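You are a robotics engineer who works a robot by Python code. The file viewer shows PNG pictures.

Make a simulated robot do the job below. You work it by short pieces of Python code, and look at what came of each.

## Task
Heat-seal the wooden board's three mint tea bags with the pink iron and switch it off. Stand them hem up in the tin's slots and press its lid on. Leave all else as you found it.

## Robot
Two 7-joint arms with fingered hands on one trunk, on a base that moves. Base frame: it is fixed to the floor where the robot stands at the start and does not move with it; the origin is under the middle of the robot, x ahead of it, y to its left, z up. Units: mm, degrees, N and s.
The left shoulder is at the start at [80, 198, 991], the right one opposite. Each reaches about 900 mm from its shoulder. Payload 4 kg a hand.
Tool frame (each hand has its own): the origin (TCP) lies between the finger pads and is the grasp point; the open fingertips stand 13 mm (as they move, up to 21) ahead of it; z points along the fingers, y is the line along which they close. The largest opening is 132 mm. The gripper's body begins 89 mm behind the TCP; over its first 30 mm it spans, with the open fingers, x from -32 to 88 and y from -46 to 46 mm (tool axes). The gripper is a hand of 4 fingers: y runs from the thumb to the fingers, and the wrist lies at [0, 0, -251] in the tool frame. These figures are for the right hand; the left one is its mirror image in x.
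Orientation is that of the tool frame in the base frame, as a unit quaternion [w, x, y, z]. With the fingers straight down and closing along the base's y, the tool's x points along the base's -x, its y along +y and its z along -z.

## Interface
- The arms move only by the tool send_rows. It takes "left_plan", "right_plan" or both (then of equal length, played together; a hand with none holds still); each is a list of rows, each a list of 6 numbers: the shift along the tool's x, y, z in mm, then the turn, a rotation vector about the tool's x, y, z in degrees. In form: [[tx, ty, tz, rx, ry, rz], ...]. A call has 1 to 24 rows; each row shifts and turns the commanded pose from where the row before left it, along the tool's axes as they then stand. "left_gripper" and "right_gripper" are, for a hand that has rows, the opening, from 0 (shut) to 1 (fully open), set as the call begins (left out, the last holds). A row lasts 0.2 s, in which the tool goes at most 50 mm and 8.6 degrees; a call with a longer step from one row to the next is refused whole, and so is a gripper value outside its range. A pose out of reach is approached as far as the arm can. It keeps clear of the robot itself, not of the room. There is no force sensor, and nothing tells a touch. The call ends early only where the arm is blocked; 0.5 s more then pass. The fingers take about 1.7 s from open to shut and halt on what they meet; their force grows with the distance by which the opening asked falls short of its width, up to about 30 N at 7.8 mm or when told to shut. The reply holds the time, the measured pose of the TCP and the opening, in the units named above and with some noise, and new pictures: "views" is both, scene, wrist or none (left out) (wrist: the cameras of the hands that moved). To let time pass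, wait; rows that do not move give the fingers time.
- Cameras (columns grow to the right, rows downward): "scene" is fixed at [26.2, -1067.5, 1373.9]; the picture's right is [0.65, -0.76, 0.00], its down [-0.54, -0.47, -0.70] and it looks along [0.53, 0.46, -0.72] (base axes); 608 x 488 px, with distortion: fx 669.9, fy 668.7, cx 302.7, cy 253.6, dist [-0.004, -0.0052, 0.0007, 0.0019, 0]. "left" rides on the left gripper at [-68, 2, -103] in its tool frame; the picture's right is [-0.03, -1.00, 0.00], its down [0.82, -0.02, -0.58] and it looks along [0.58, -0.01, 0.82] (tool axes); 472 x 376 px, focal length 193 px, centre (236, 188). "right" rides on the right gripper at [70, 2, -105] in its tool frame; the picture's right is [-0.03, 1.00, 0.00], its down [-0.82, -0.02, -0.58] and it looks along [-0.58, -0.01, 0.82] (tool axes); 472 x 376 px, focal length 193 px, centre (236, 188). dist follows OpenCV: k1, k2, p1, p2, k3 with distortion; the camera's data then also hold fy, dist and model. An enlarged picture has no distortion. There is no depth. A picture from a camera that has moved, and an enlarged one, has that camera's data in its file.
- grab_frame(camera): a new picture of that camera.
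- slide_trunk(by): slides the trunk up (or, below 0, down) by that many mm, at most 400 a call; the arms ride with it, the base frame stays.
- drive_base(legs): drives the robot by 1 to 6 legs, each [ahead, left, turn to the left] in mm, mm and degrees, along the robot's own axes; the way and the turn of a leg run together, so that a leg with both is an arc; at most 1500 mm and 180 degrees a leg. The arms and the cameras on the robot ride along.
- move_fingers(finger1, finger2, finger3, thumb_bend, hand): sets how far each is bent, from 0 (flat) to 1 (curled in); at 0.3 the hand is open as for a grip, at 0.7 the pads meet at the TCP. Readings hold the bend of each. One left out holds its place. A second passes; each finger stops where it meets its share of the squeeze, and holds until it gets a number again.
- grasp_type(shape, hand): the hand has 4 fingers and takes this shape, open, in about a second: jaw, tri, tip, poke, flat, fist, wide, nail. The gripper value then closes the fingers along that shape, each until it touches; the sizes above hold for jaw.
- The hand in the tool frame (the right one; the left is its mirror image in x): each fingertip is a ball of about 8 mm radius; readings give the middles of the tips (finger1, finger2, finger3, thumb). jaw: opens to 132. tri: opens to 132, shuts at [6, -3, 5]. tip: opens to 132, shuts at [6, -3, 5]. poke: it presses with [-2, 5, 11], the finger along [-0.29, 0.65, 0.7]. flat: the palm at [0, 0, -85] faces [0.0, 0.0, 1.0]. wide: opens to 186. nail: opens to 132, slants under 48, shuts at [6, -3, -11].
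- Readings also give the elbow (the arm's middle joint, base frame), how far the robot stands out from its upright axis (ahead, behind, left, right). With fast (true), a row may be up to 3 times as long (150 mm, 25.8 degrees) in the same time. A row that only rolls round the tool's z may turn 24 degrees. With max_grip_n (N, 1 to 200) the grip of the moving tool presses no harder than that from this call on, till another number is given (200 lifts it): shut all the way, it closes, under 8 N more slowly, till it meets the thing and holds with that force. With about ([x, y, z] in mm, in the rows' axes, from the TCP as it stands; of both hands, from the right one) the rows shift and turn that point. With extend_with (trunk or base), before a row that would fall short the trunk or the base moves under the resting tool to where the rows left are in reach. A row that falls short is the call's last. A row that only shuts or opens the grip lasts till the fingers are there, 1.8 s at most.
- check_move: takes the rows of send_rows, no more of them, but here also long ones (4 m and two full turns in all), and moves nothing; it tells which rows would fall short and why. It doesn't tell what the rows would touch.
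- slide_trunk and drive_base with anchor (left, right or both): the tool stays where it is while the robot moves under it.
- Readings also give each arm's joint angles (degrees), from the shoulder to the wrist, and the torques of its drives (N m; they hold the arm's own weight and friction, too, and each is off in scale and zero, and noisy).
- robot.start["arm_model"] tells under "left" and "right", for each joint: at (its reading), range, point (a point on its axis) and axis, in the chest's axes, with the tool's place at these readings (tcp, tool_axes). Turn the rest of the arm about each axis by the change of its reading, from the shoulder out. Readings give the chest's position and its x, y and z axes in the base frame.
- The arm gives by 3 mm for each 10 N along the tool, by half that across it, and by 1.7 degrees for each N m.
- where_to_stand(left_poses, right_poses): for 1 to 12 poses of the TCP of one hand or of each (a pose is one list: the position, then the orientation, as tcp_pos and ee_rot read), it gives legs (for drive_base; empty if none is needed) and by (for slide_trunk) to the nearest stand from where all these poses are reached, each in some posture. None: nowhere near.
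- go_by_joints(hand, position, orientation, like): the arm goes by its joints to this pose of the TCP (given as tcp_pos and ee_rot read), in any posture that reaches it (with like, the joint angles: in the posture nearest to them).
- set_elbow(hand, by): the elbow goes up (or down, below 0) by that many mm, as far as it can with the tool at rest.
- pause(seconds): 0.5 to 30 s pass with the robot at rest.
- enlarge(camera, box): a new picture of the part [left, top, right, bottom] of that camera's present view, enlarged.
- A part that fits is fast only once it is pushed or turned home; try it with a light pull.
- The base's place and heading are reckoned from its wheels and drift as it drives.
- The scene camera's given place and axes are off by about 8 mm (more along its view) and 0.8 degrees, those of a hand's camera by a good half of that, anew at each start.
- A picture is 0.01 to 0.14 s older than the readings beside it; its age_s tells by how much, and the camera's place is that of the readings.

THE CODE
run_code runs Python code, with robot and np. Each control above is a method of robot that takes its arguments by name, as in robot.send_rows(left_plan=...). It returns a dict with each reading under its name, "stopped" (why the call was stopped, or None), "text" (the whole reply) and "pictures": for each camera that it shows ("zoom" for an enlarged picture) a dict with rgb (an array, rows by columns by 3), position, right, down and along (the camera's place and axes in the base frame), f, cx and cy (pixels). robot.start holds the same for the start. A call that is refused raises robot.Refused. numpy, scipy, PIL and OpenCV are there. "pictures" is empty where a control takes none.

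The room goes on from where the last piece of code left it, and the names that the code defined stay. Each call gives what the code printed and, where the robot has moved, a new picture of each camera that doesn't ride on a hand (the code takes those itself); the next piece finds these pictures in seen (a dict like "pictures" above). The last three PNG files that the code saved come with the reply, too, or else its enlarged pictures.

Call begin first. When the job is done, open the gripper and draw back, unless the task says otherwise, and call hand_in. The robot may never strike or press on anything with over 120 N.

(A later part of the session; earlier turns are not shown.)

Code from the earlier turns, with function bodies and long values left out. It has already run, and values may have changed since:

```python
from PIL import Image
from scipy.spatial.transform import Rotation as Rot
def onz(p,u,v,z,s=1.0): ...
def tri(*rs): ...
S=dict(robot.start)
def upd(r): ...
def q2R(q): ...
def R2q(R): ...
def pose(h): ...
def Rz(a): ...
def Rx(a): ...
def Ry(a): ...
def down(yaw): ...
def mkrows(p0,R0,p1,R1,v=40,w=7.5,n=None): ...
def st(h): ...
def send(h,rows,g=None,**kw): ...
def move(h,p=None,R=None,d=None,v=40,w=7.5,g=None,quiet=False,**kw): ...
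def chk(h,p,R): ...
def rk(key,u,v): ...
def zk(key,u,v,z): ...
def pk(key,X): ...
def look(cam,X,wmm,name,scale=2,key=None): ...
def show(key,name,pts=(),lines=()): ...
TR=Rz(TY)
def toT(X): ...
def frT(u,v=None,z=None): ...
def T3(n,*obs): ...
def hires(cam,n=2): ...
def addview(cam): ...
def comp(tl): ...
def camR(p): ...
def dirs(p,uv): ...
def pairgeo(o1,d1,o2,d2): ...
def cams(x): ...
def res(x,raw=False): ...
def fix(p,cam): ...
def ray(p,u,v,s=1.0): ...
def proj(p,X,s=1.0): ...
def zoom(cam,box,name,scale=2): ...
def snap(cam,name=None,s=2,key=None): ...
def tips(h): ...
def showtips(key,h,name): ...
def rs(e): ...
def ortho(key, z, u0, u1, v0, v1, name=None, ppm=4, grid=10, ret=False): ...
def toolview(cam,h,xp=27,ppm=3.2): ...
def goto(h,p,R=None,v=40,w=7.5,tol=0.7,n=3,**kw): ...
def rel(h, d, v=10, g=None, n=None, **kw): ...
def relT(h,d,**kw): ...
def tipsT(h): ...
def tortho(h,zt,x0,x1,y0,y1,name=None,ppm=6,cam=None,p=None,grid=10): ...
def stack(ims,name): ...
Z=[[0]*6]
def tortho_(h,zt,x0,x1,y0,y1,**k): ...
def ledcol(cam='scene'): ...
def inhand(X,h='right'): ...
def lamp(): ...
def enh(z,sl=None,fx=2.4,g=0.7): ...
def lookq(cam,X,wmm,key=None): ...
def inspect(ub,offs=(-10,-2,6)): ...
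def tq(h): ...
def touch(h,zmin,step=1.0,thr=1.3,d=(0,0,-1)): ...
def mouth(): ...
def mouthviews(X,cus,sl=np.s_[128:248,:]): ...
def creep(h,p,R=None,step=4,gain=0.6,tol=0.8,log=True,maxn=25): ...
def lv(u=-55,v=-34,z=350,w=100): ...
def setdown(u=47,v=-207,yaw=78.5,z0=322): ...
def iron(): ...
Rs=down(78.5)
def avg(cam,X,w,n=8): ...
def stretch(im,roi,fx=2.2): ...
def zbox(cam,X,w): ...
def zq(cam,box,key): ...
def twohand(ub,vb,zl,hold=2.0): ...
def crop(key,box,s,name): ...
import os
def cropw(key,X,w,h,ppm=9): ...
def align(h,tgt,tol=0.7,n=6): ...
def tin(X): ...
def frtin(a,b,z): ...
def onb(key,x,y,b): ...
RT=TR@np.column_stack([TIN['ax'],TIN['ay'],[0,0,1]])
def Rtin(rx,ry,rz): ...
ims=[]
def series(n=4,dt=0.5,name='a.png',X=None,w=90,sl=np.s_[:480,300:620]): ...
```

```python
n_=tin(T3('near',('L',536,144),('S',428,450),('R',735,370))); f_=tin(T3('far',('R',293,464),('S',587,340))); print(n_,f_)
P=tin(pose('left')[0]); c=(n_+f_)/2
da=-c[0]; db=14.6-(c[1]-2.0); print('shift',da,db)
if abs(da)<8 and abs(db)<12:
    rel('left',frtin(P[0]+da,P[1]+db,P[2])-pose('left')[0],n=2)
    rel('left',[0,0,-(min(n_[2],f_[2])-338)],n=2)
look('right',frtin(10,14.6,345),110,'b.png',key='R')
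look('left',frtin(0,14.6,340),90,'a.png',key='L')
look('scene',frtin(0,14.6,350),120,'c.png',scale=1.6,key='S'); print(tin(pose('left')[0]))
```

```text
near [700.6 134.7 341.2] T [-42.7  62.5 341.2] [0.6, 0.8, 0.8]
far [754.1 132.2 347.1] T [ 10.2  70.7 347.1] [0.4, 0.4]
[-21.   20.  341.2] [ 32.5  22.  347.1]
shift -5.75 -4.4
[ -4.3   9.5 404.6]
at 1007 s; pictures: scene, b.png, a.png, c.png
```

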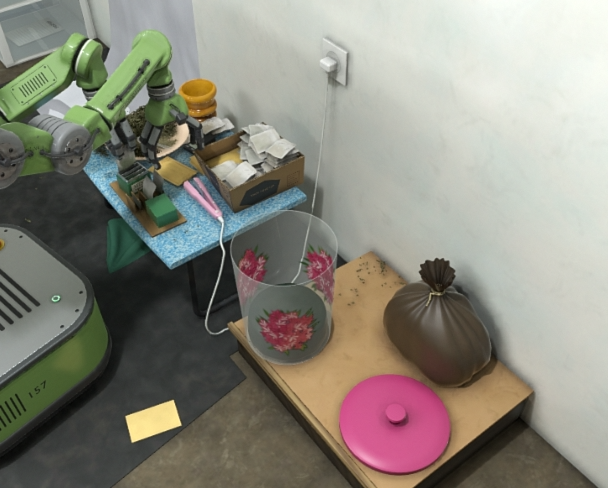

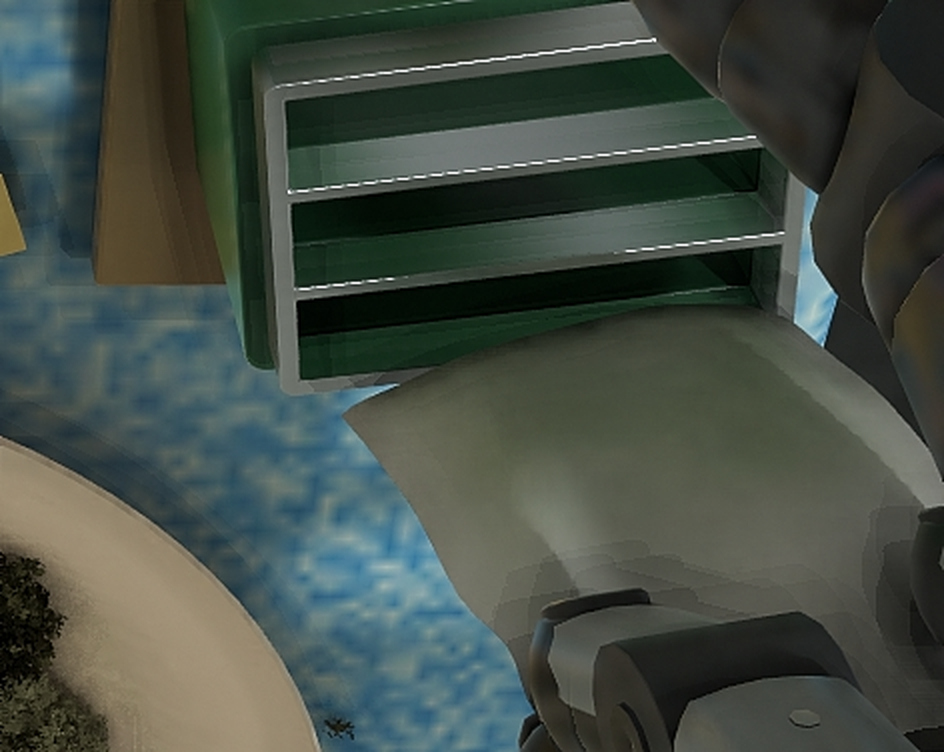

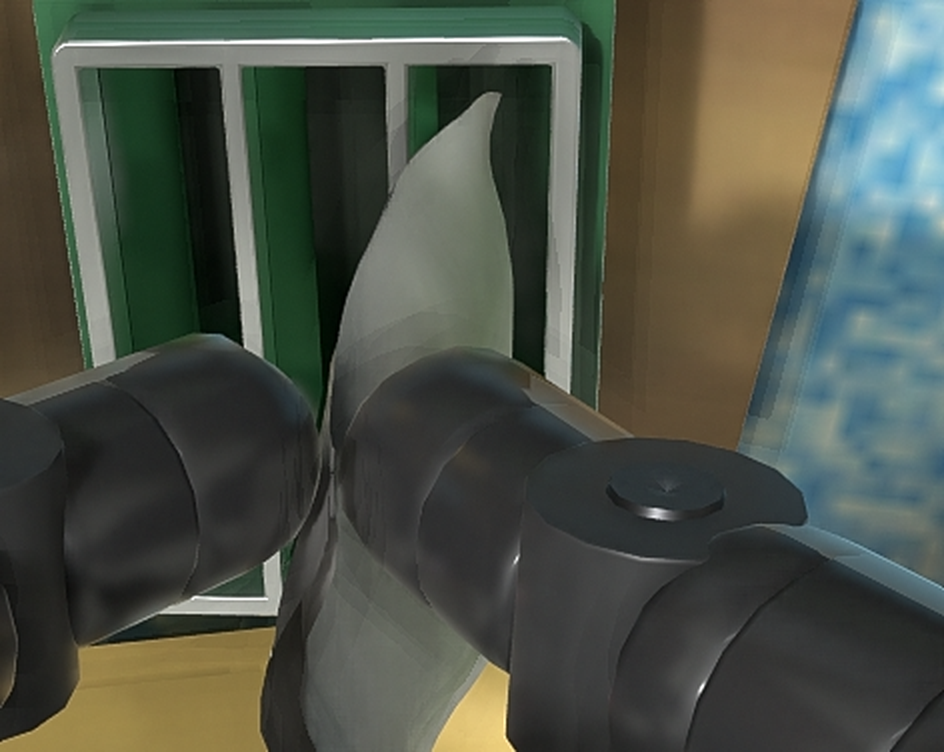

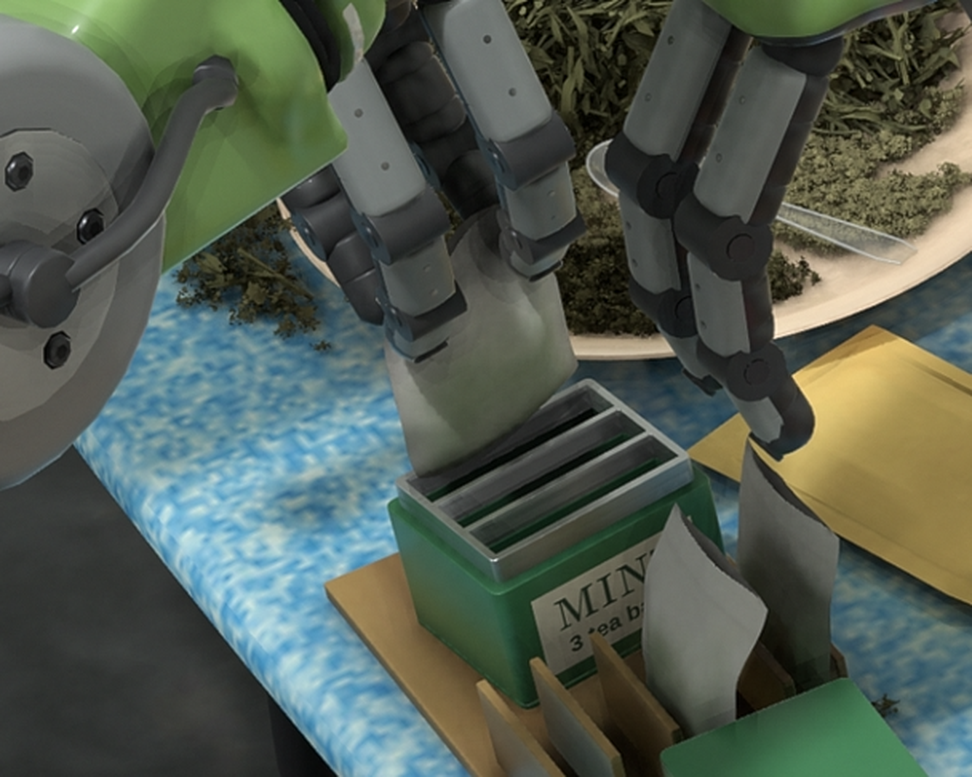

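```python
n_=tin(T3('near',('L',494,94),('S',418,474),('R',790,320))); f_=tin(T3('far',('R',343,415),('S',578,366))); print(n_,f_)
c=(n_+f_)/2; tilt=np.degrees(np.arctan2(f_[2]-n_[2],f_[0]-n_[0])); print(c,tilt)
def regrip_move(c,cn,rot,n=3):
    # turn by rot (tin axes, deg) about the point c, and bring c to cn (tin coords)
    P,R=pose('left'); D=RT@Rot.from_euler('xyz',rot,degrees=True).as_matrix()@RT.T
    P1=frtin(*cn)+D@(P-frtin(*c)); send('left',mkrows(P,R,P1,D@R,n=n))
regrip_move(c,[0,16.3,339],[-2,np.clip(tilt*0.85,-7,7),0])
rel('left',[0,0,-12],n=3)
look('right',frtin(10,14.6,345),110,'b.png',key='R')
look('left',frtin(0,14.6,335),90,'a.png',key='L')
look('scene',frtin(0,14.6,350),120,'c.png',scale=1.6,key='S'); print(tin(pose('left')[0]))
```

```text
near [694.  130.9 339.3] T [-48.4  57.4 339.3] [0.4, 0.7, 0.6]
far [747.3 128.4 344.4] T [  4.3  65.6 344.4] [0.4, 0.4]
[-27.2  15.6 339.3] [ 26.   17.7 344.4]
[ -0.6  16.6 341.9] 5.475906840749321
[ -1.2  12.6 389.7]
at 1009 s; pictures: scene, b.png, a.png, c.png
```

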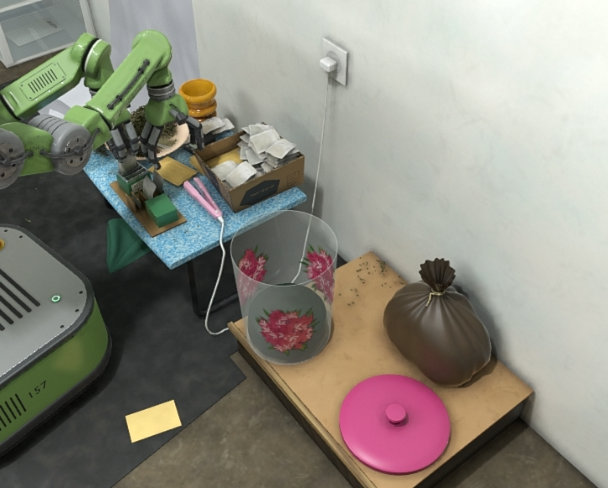

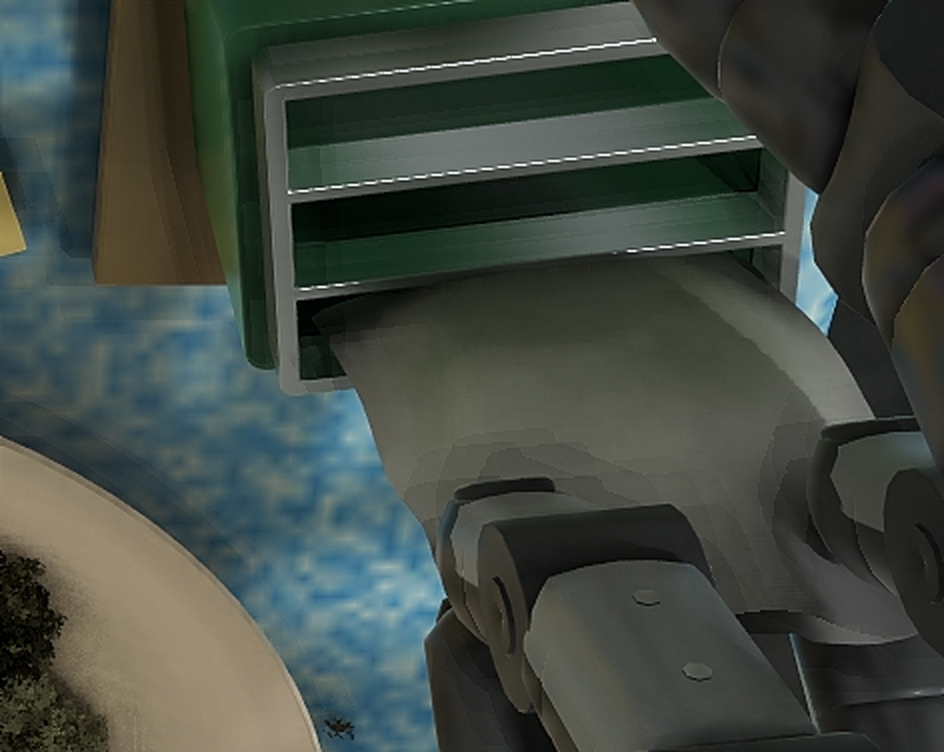

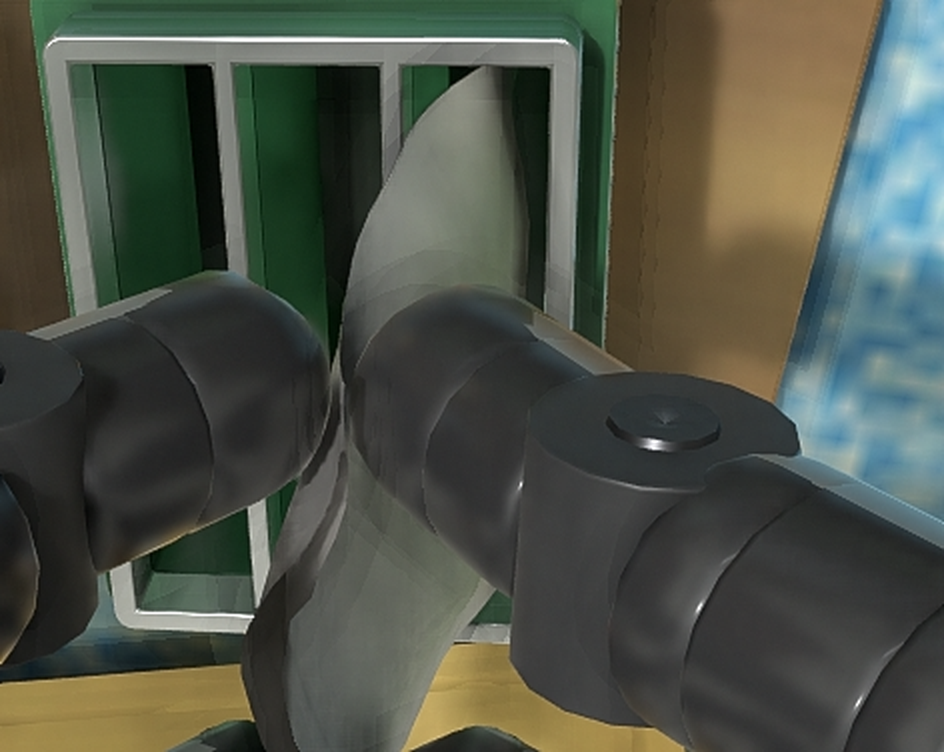

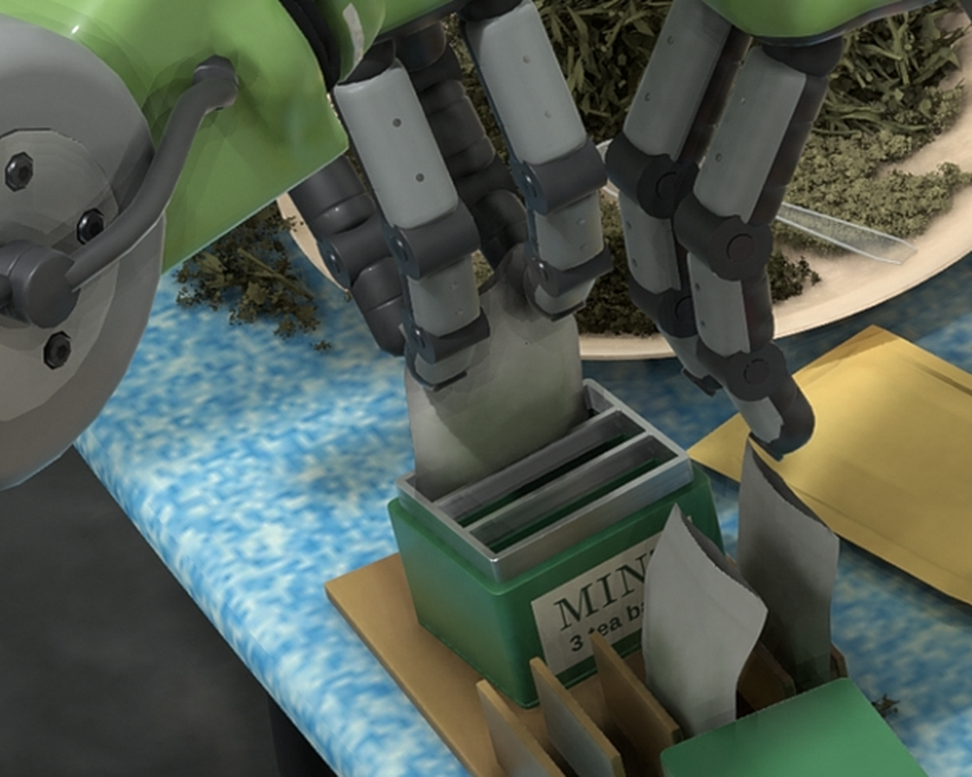

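```python
P=tin(pose('left')[0])
rel('left',frtin(0.3,14.8,P[2]-10)-pose('left')[0],n=3)
rel('left',[0,0,-23],n=5)
look('right',frtin(10,14.6,345),110,'b.png',key='R')
look('left',frtin(0,14.6,335),90,'a.png',key='L')
look('scene',frtin(0,14.6,340),120,'c.png',scale=1.6,key='S'); print(tin(pose('left')[0]))
```

```text
[  1.7  15.1 357.7]
at 1011 s; pictures: scene, b.png, a.png, c.png
```

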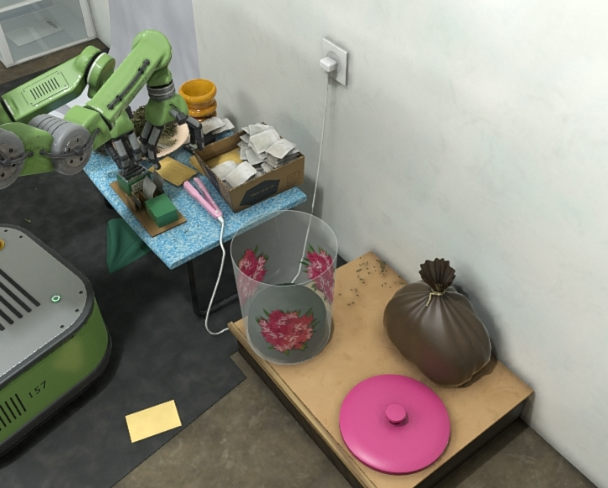

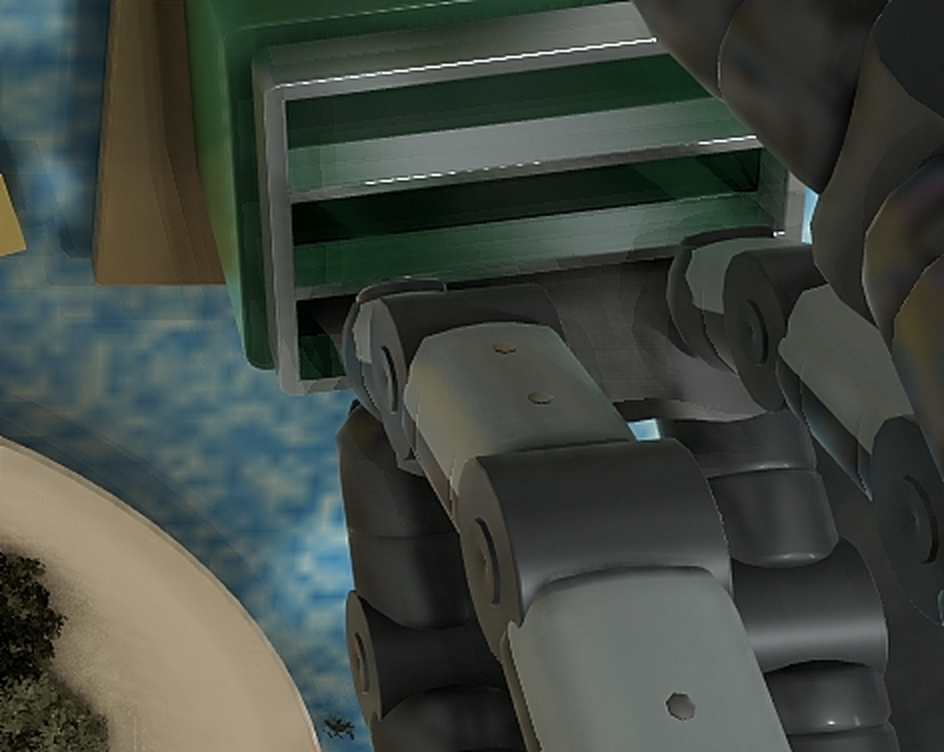

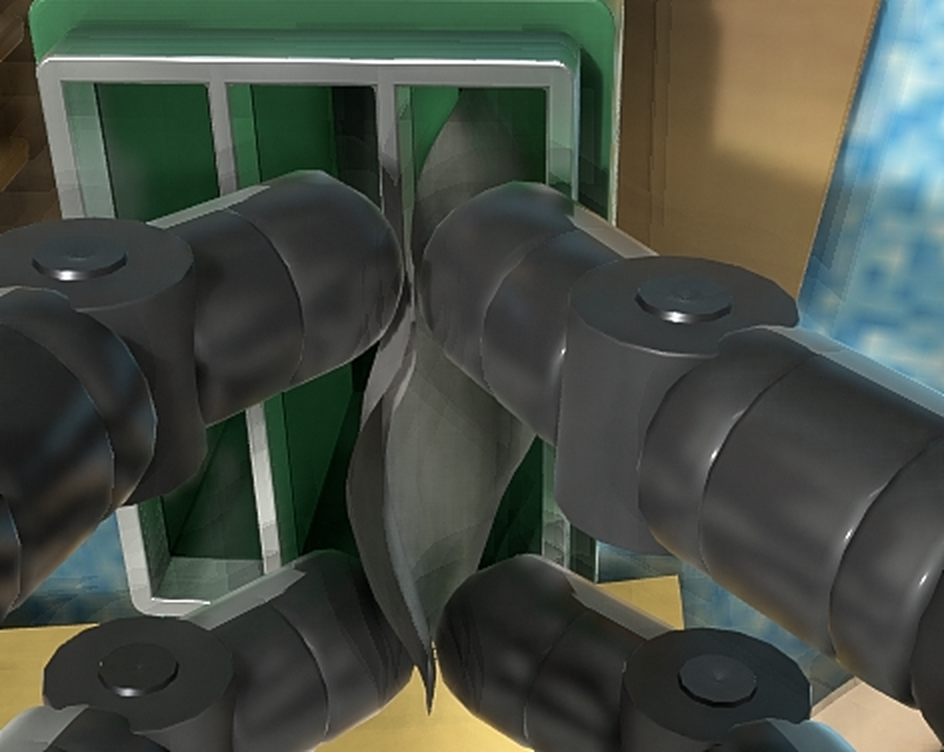

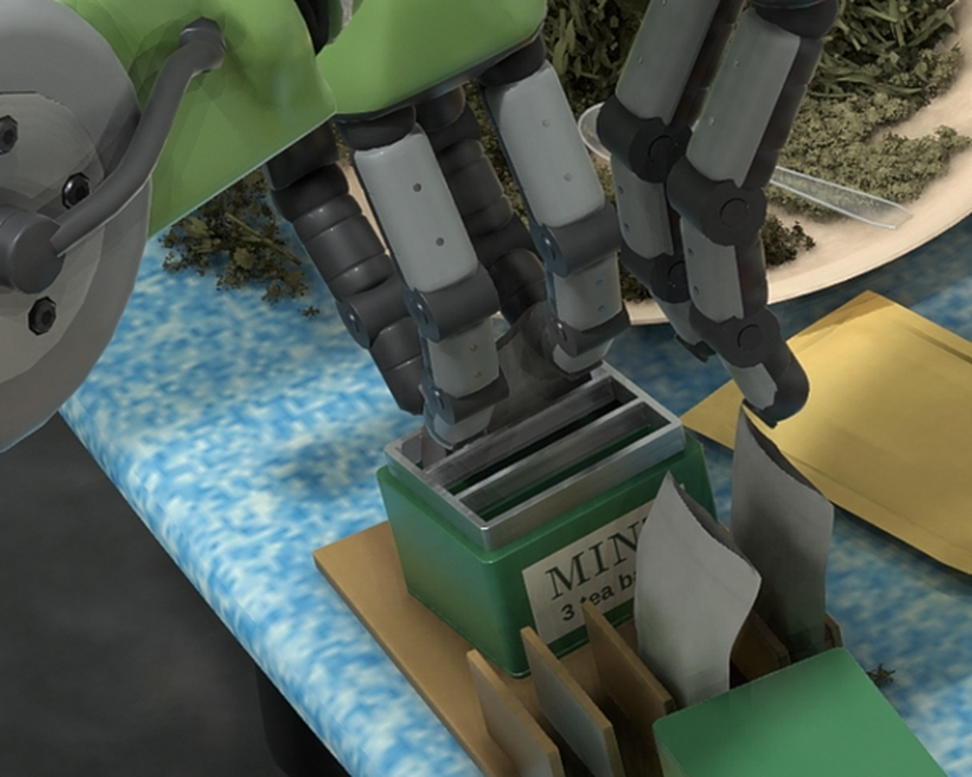

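```python
rel('left',[0,0,-3],n=1)
send('left',Z,g=0.16,max_grip_n=200); upd(robot.pause(seconds=0.6)); st('left')
rel('left',[0,0,20],v=6); rel('left',[0,0,25],v=12)
look('right',frtin(0,14.6,345),110,'b.png',key='R')
look('left',frtin(0,5,340),100,'a.png',key='L')
look('scene',frtin(0,14.6,340),120,'c.png',scale=1.6,key='S'); print(tin(pose('left')[0]))
```

```text
left t=1013.4 p [723.  126.3 354. ] z [0.018, -0.119, -0.993] yaw 171.8 open 20.6 J [-20.4, 10.9, 8.6, 83.9, 142.8, 124.2, 60.1]
[  1.8  12.2 398.8]
at 1016 s; pictures: scene, b.png, a.png, c.png
```

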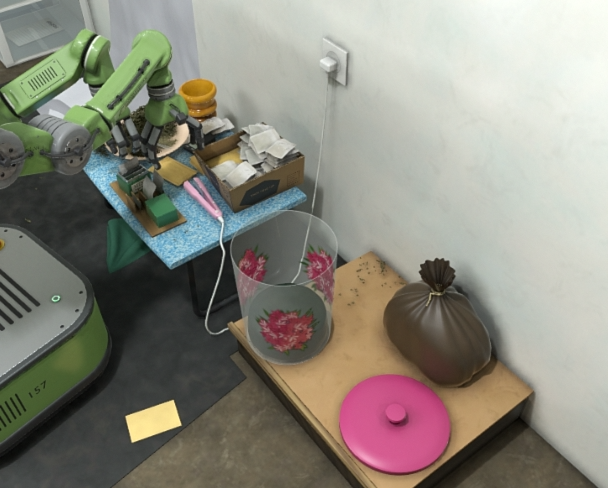

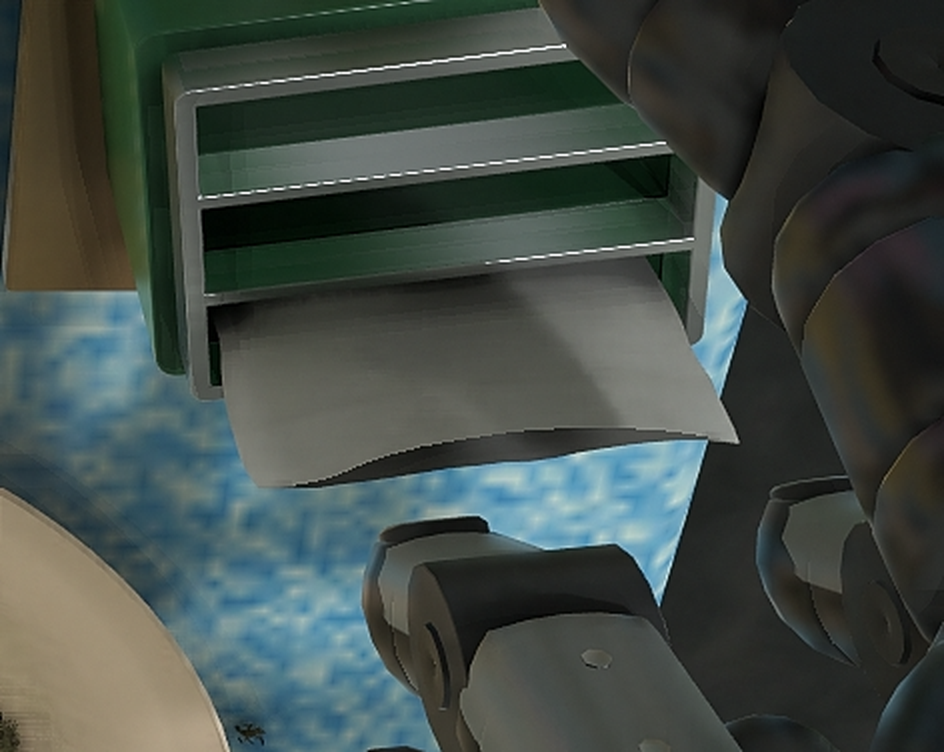

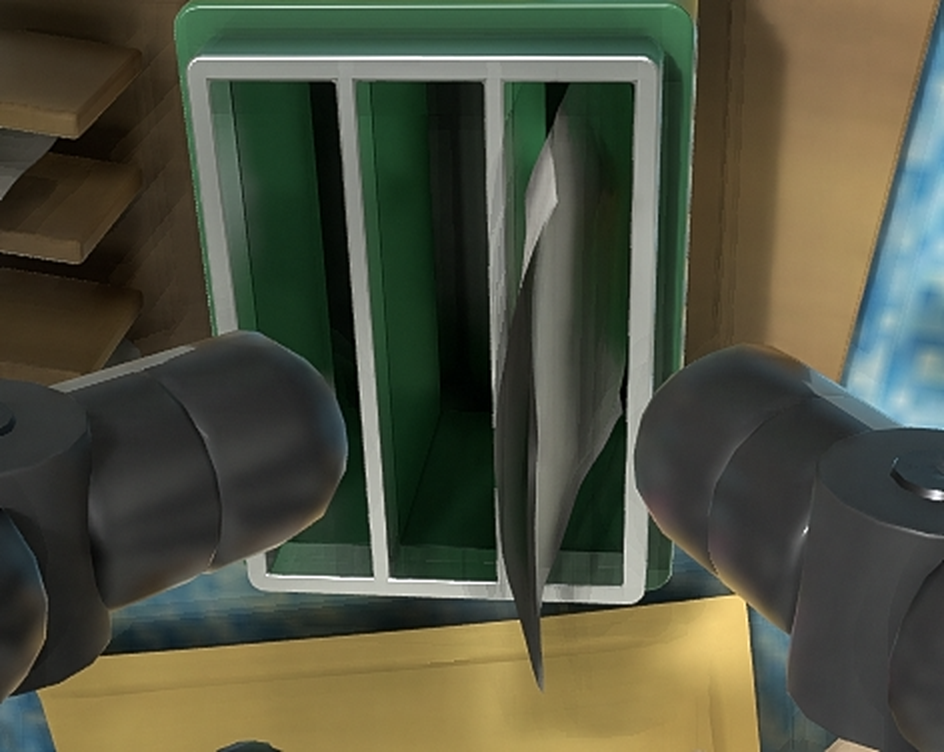

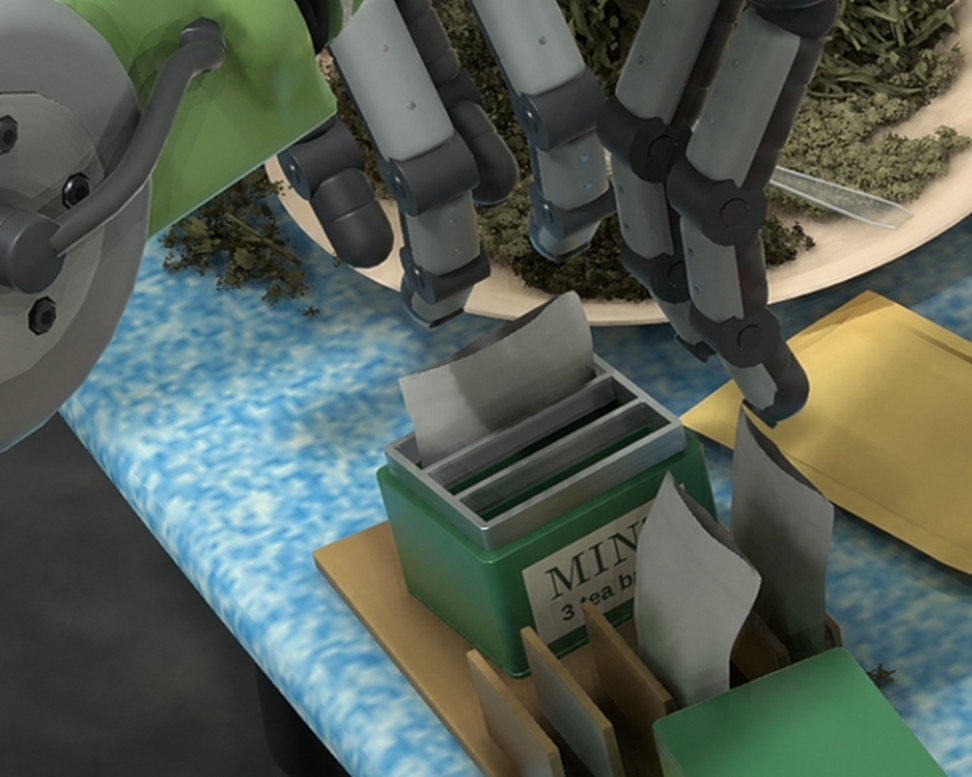

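```python
print(tin(T3('1near',('L',557,198),('R',739,443),('S',399,378))), tin(T3('1far',('L',541,690),('R',258,487),('S',575,292))))
move('right',p=frT(10,-180,415),R=Rs,v=25,quiet=True)
move('left',p=frT(-18,30,425),R=Rs,v=25,g=0.14,quiet=True)
move('right',p=frT(-18,-190,405),R=Rs,v=25,g=0.9,quiet=True)
move('left',p=frT(-18,-37,400),R=Rs,v=20,quiet=True)
creep('left',frT(-18,-37.3,377),Rs,step=8); st('left')
look('left',frT(-18,-37,345),100,'a.png',key='L')
look('right',frT(-18,-37,345),100,'b.png',key='R')
```

```text
1near [696.1 130.7 358.2] T [-46.3  57.6 358.2] [0.9, 0.4, 0.5]
1far [748.9 124.5 358. ] T [  6.6  62.1 358. ] [1.0, 0.7, 0.6]
[-25.1  15.6 358.2] [ 28.   13.9 358. ]
creep left [-18.3 -38.3 378. ] t 1026.1 [[0.5, -0.8, -0.1], [-1.0, 1.6, 1.0], [0.9, -0.9, -0.5], [0.4, -0.6, -1.5], [-1.8, -0.4, 0.3], [-0.3, -1.0, 1.0]]
left t=1026.1 p [704.4  31.1 378. ] z [0.003, -0.003, -1.0] yaw 78.6 open 18.1 J [-35.1, 15.0, 19.5, 68.0, 134.3, 128.1, -22.3]
at 1026 s; pictures: scene, a.png, b.png
```

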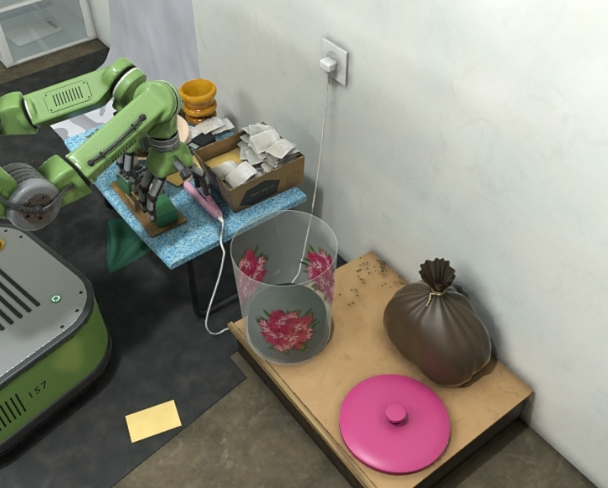

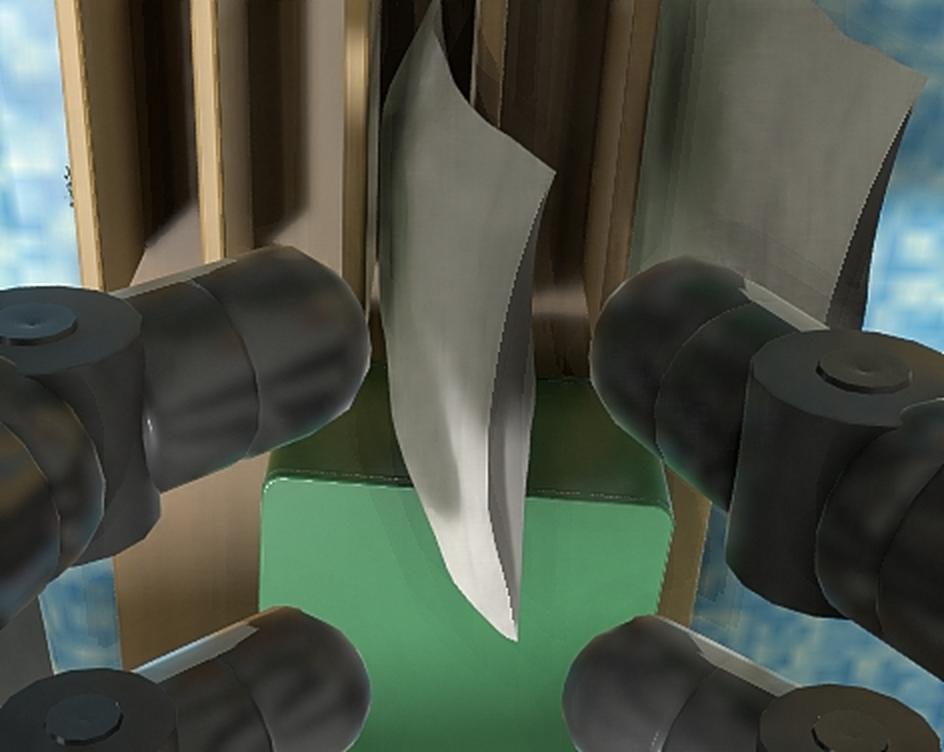

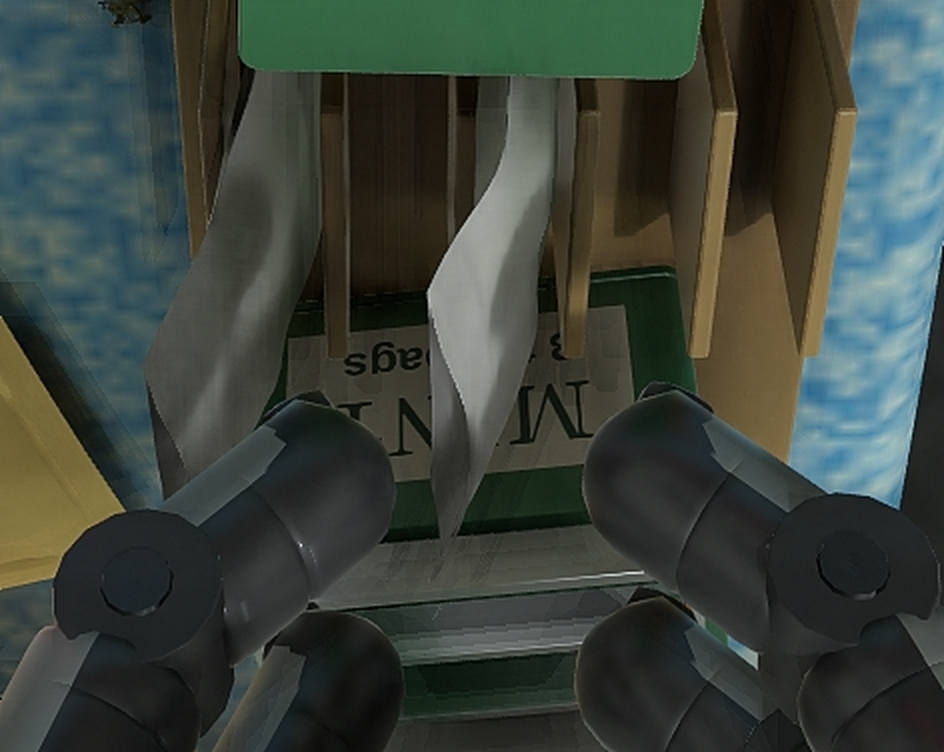

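```python
creep('left',frT(-19,-37.3,352.5),Rs,step=5)
send('left',Z,g=0.005,max_grip_n=200); upd(robot.pause(seconds=0.5)); st('left'); PG=toT(pose('left')[0]); print(PG)
relT('left',[-1,1,14],v=5)
series(4,name='a.png',X=frT(-20,-30,340),w=110,sl=np.s_[:,330:620])
look('right',frT(-20,-37,345),110,'c.png',key='R'); st('left')
```

```text
creep left [-18.4 -37.5 352.4] t 1029.5 [[0.8, 0.5, -0.6], [1.2, 1.2, 0.0], [-1.5, -0.5, 0.4], [0.1, 0.7, 0.1], [-0.7, -0.2, 0.6], [0.6, -0.2, -0.1]]
left t=1031.3 p [704.2  32.1 352.3] z [0.003, -0.003, -1.0] yaw 78.6 open 0.0 J [-35.1, 16.1, 16.1, 66.4, 138.1, 121.8, -18.5]
[-18.7 -37.4 352.3]
1034.5 0.0 [[-18.7, 9.4, 5.4], [18.5, 6.4, 7.2], [17.4, -8.6, 6.1], [-17.9, -6.3, 5.8]]
1035.0 0.0 [[-18.7, 9.4, 5.4], [18.5, 6.4, 7.2], [17.4, -8.6, 6.1], [-17.9, -6.3, 5.8]]
1036.5 0.0 [[-17.7, 2.4, 0.6], [17.9, 6.4, 5.7], [17.4, -8.6, 6.1], [-15.4, -9.9, 8.6]]
1037.9 0.0 [[-17.7, 2.4, 0.6], [18.3, 7.5, 6.2], [17.4, -8.6, 6.1], [-15.4, -9.9, 8.6]]
left t=1037.9 p [704.5  32.5 366.1] z [0.003, -0.003, -1.0] yaw 78.6 open 0.0 J [-35.1, 15.2, 18.0, 67.5, 136.1, 125.2, -20.5]
at 1040 s; pictures: scene, a.png, c.png
```

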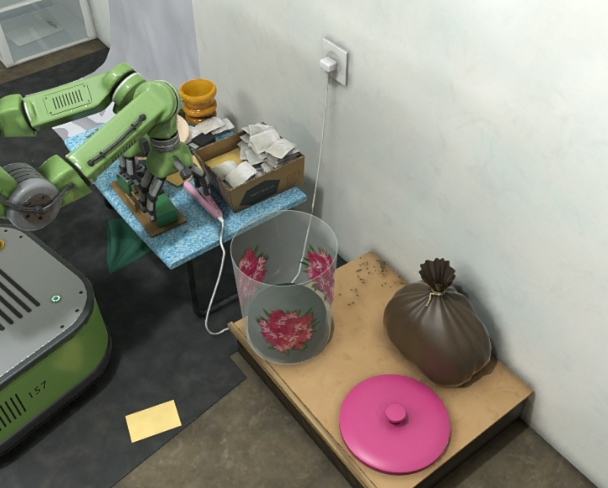

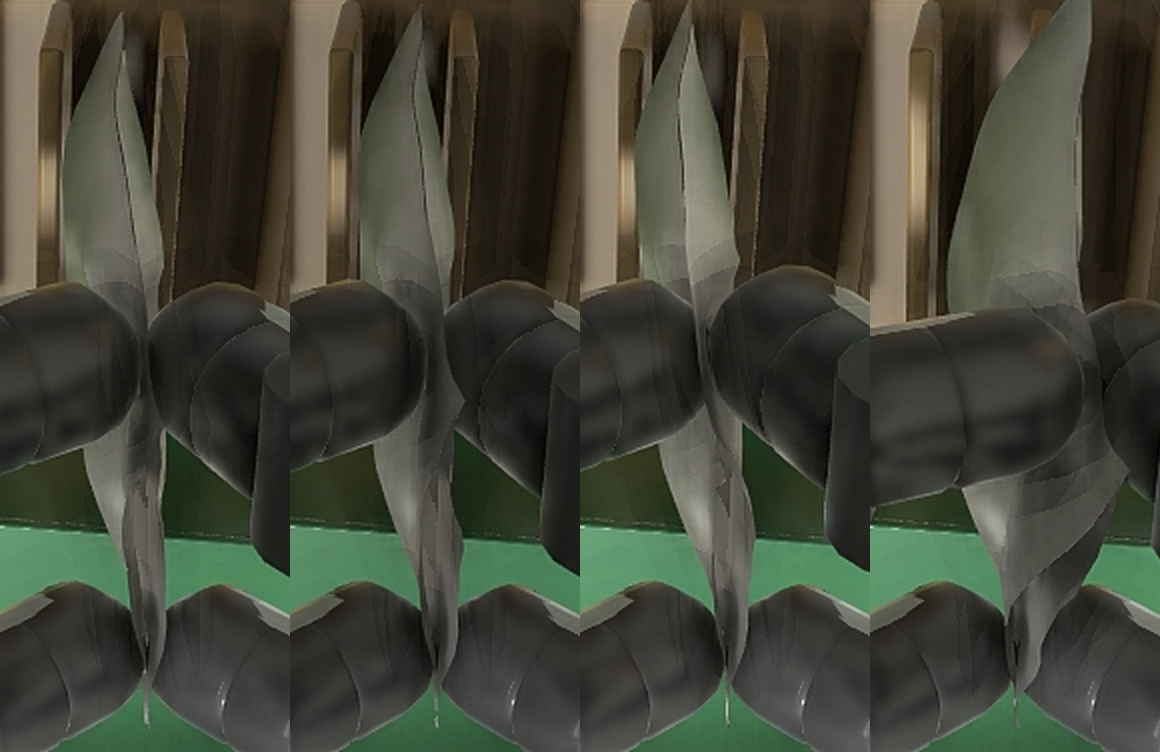

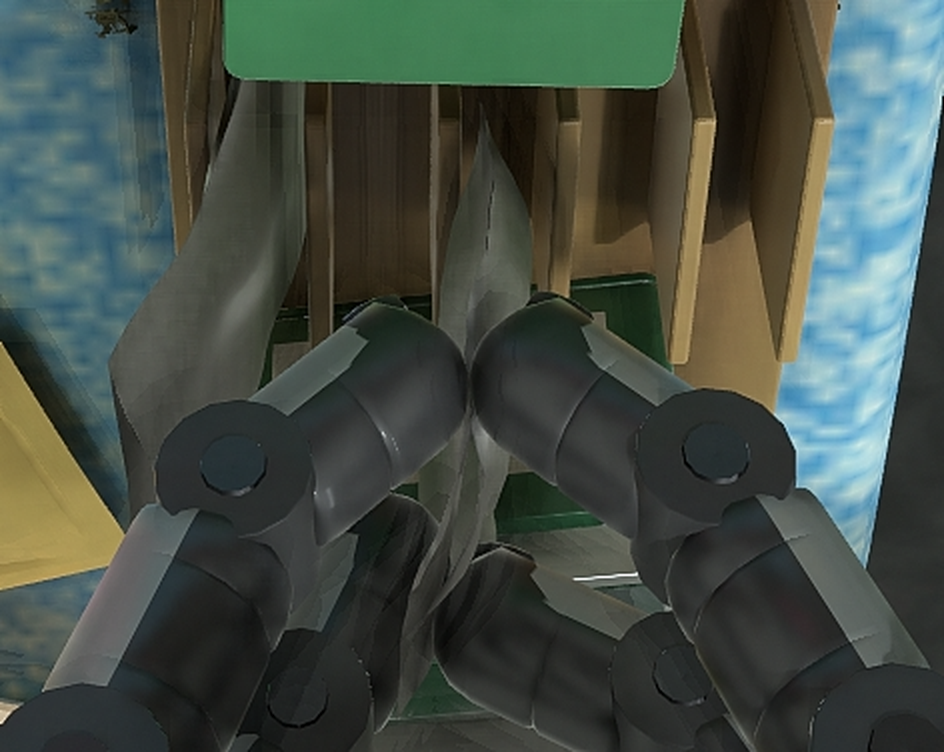

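```python
rel('left',[0,0,-9],n=2)
send('left',Z,g=0.14,max_grip_n=200); upd(robot.pause(seconds=1.0))
rel('left',[0,0,20],v=7); print(toT(pose('left')[0]),S['left_fingertips'])
look('left',frT(-18,-37,345),100,'a.png',key='L')
look('right',frT(-18,-37,345),100,'b.png',key='R')
```

```text
[-19.4 -35.7 377.3] [[-18.3, 17.8, 6.1], [17.8, 17.2, 4.7], [18.0, -18.3, 4.9], [-17.5, -17.3, 5.3]]
at 1047 s; pictures: scene, a.png, b.png
```

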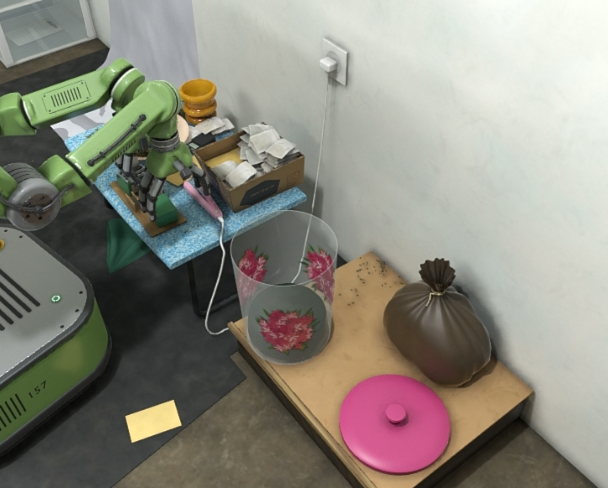

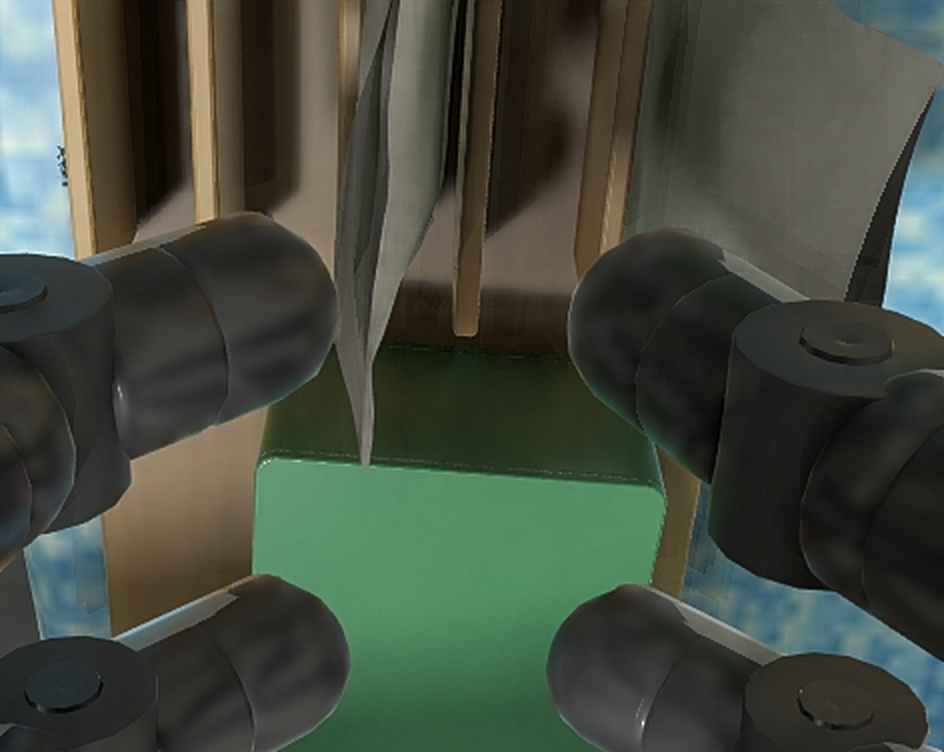

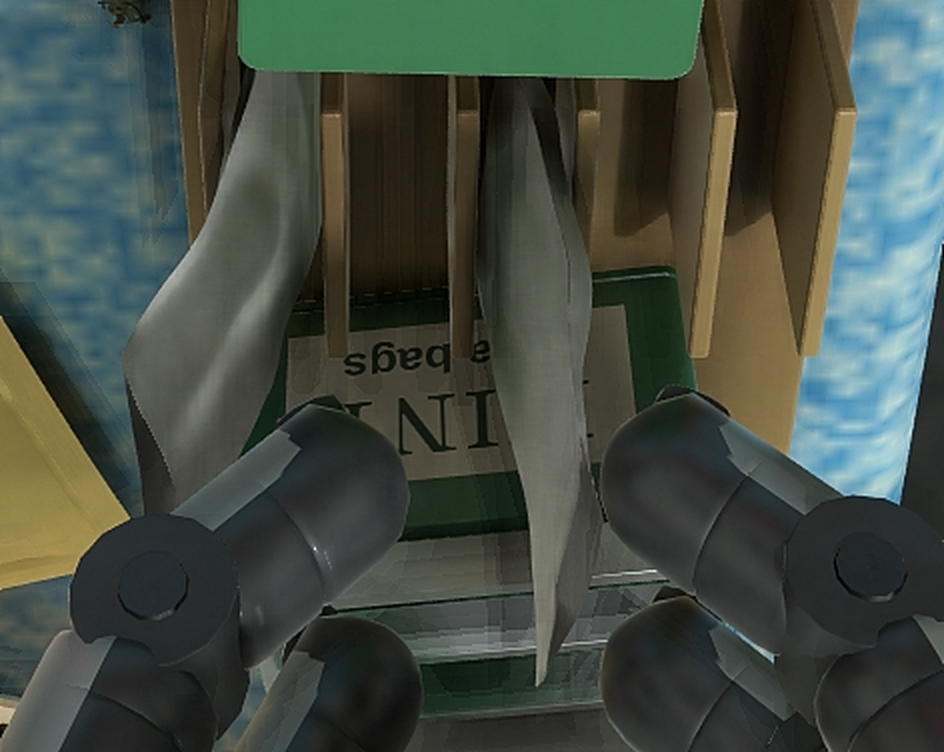

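```python
rel('left',[0,0,25],v=12)
move('left',p=frT(-25,10,405),R=Rs,v=20,g=0.5,quiet=True)
look('left',frT(-22,-15,340),110,'a.png',key='L')
look('right',frT(-22,-15,340),110,'b.png',key='R')
```

```text
at 1049 s; pictures: scene, a.png, b.png
```

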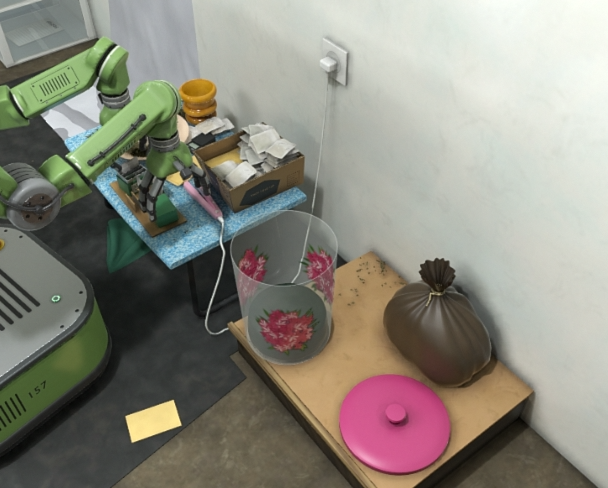

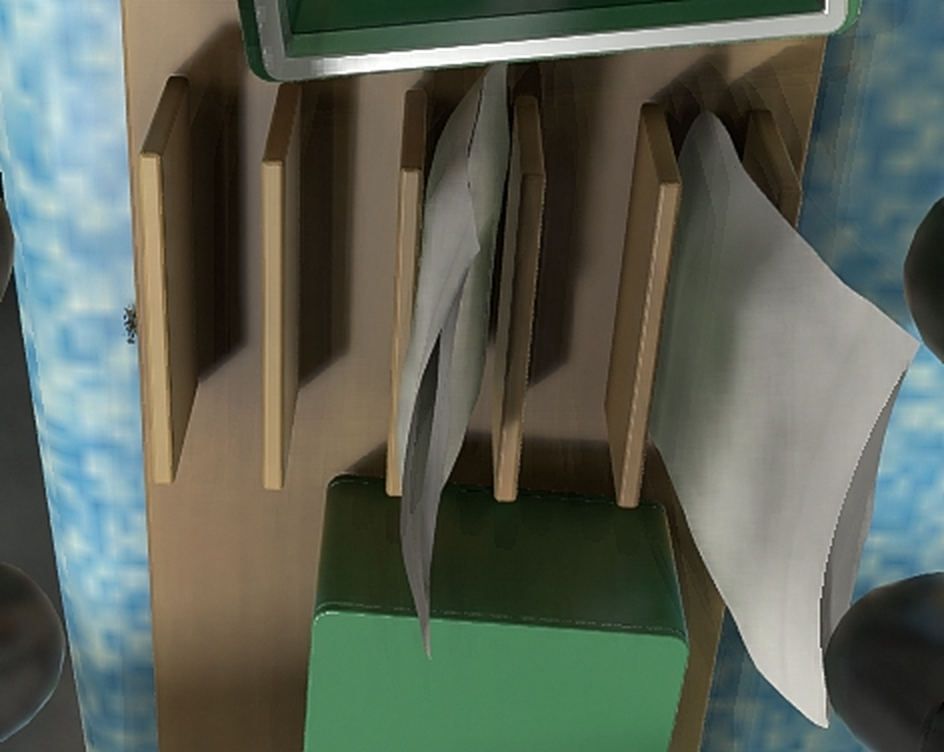

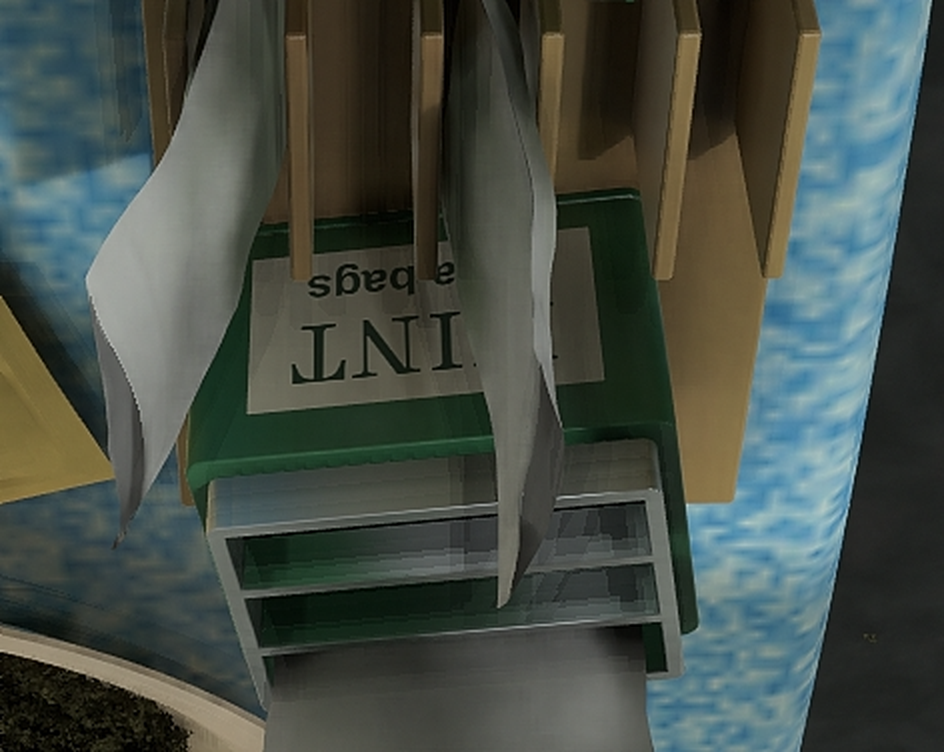

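```python
bL=toT(T3('2L',('L',479,250),('R',499,607))); bR=toT(T3('2R',('L',430,659),('R',533,340)))
Robs=TR@Rot.from_euler('x',8,degrees=True).as_matrix()@TR.T@down(88)
move('right',p=frT(55,-150,440),R=Robs,v=25,g=0.75)
look('right',frtin(0,0,360),130,'b.png',key='R')
look('scene',frtin(0,0,350),160,'c.png',scale=1.6,key='S'); print(S['right_elbow'] if 'right_elbow' in S else [k for k in S if 'elb' in k])
```

```text
2L [708.5  78.1 355.7] T [-23.7   8.5 355.7] [0.7, 0.7]
2R [694.5  27.2 355.6] T [-27.3 -44.1 355.6] [0.5, 0.5]
right t=1050.4 p [753.7 -93.4 438.9] z [0.022, 0.132, -0.991] yaw 88.1 open 93.5 J [5.0, -5.1, 51.4, 63.2, 134.8, 139.2, -53.8]
[444.9, -101.1, 618.3]
at 1050 s; pictures: scene, b.png, c.png
```

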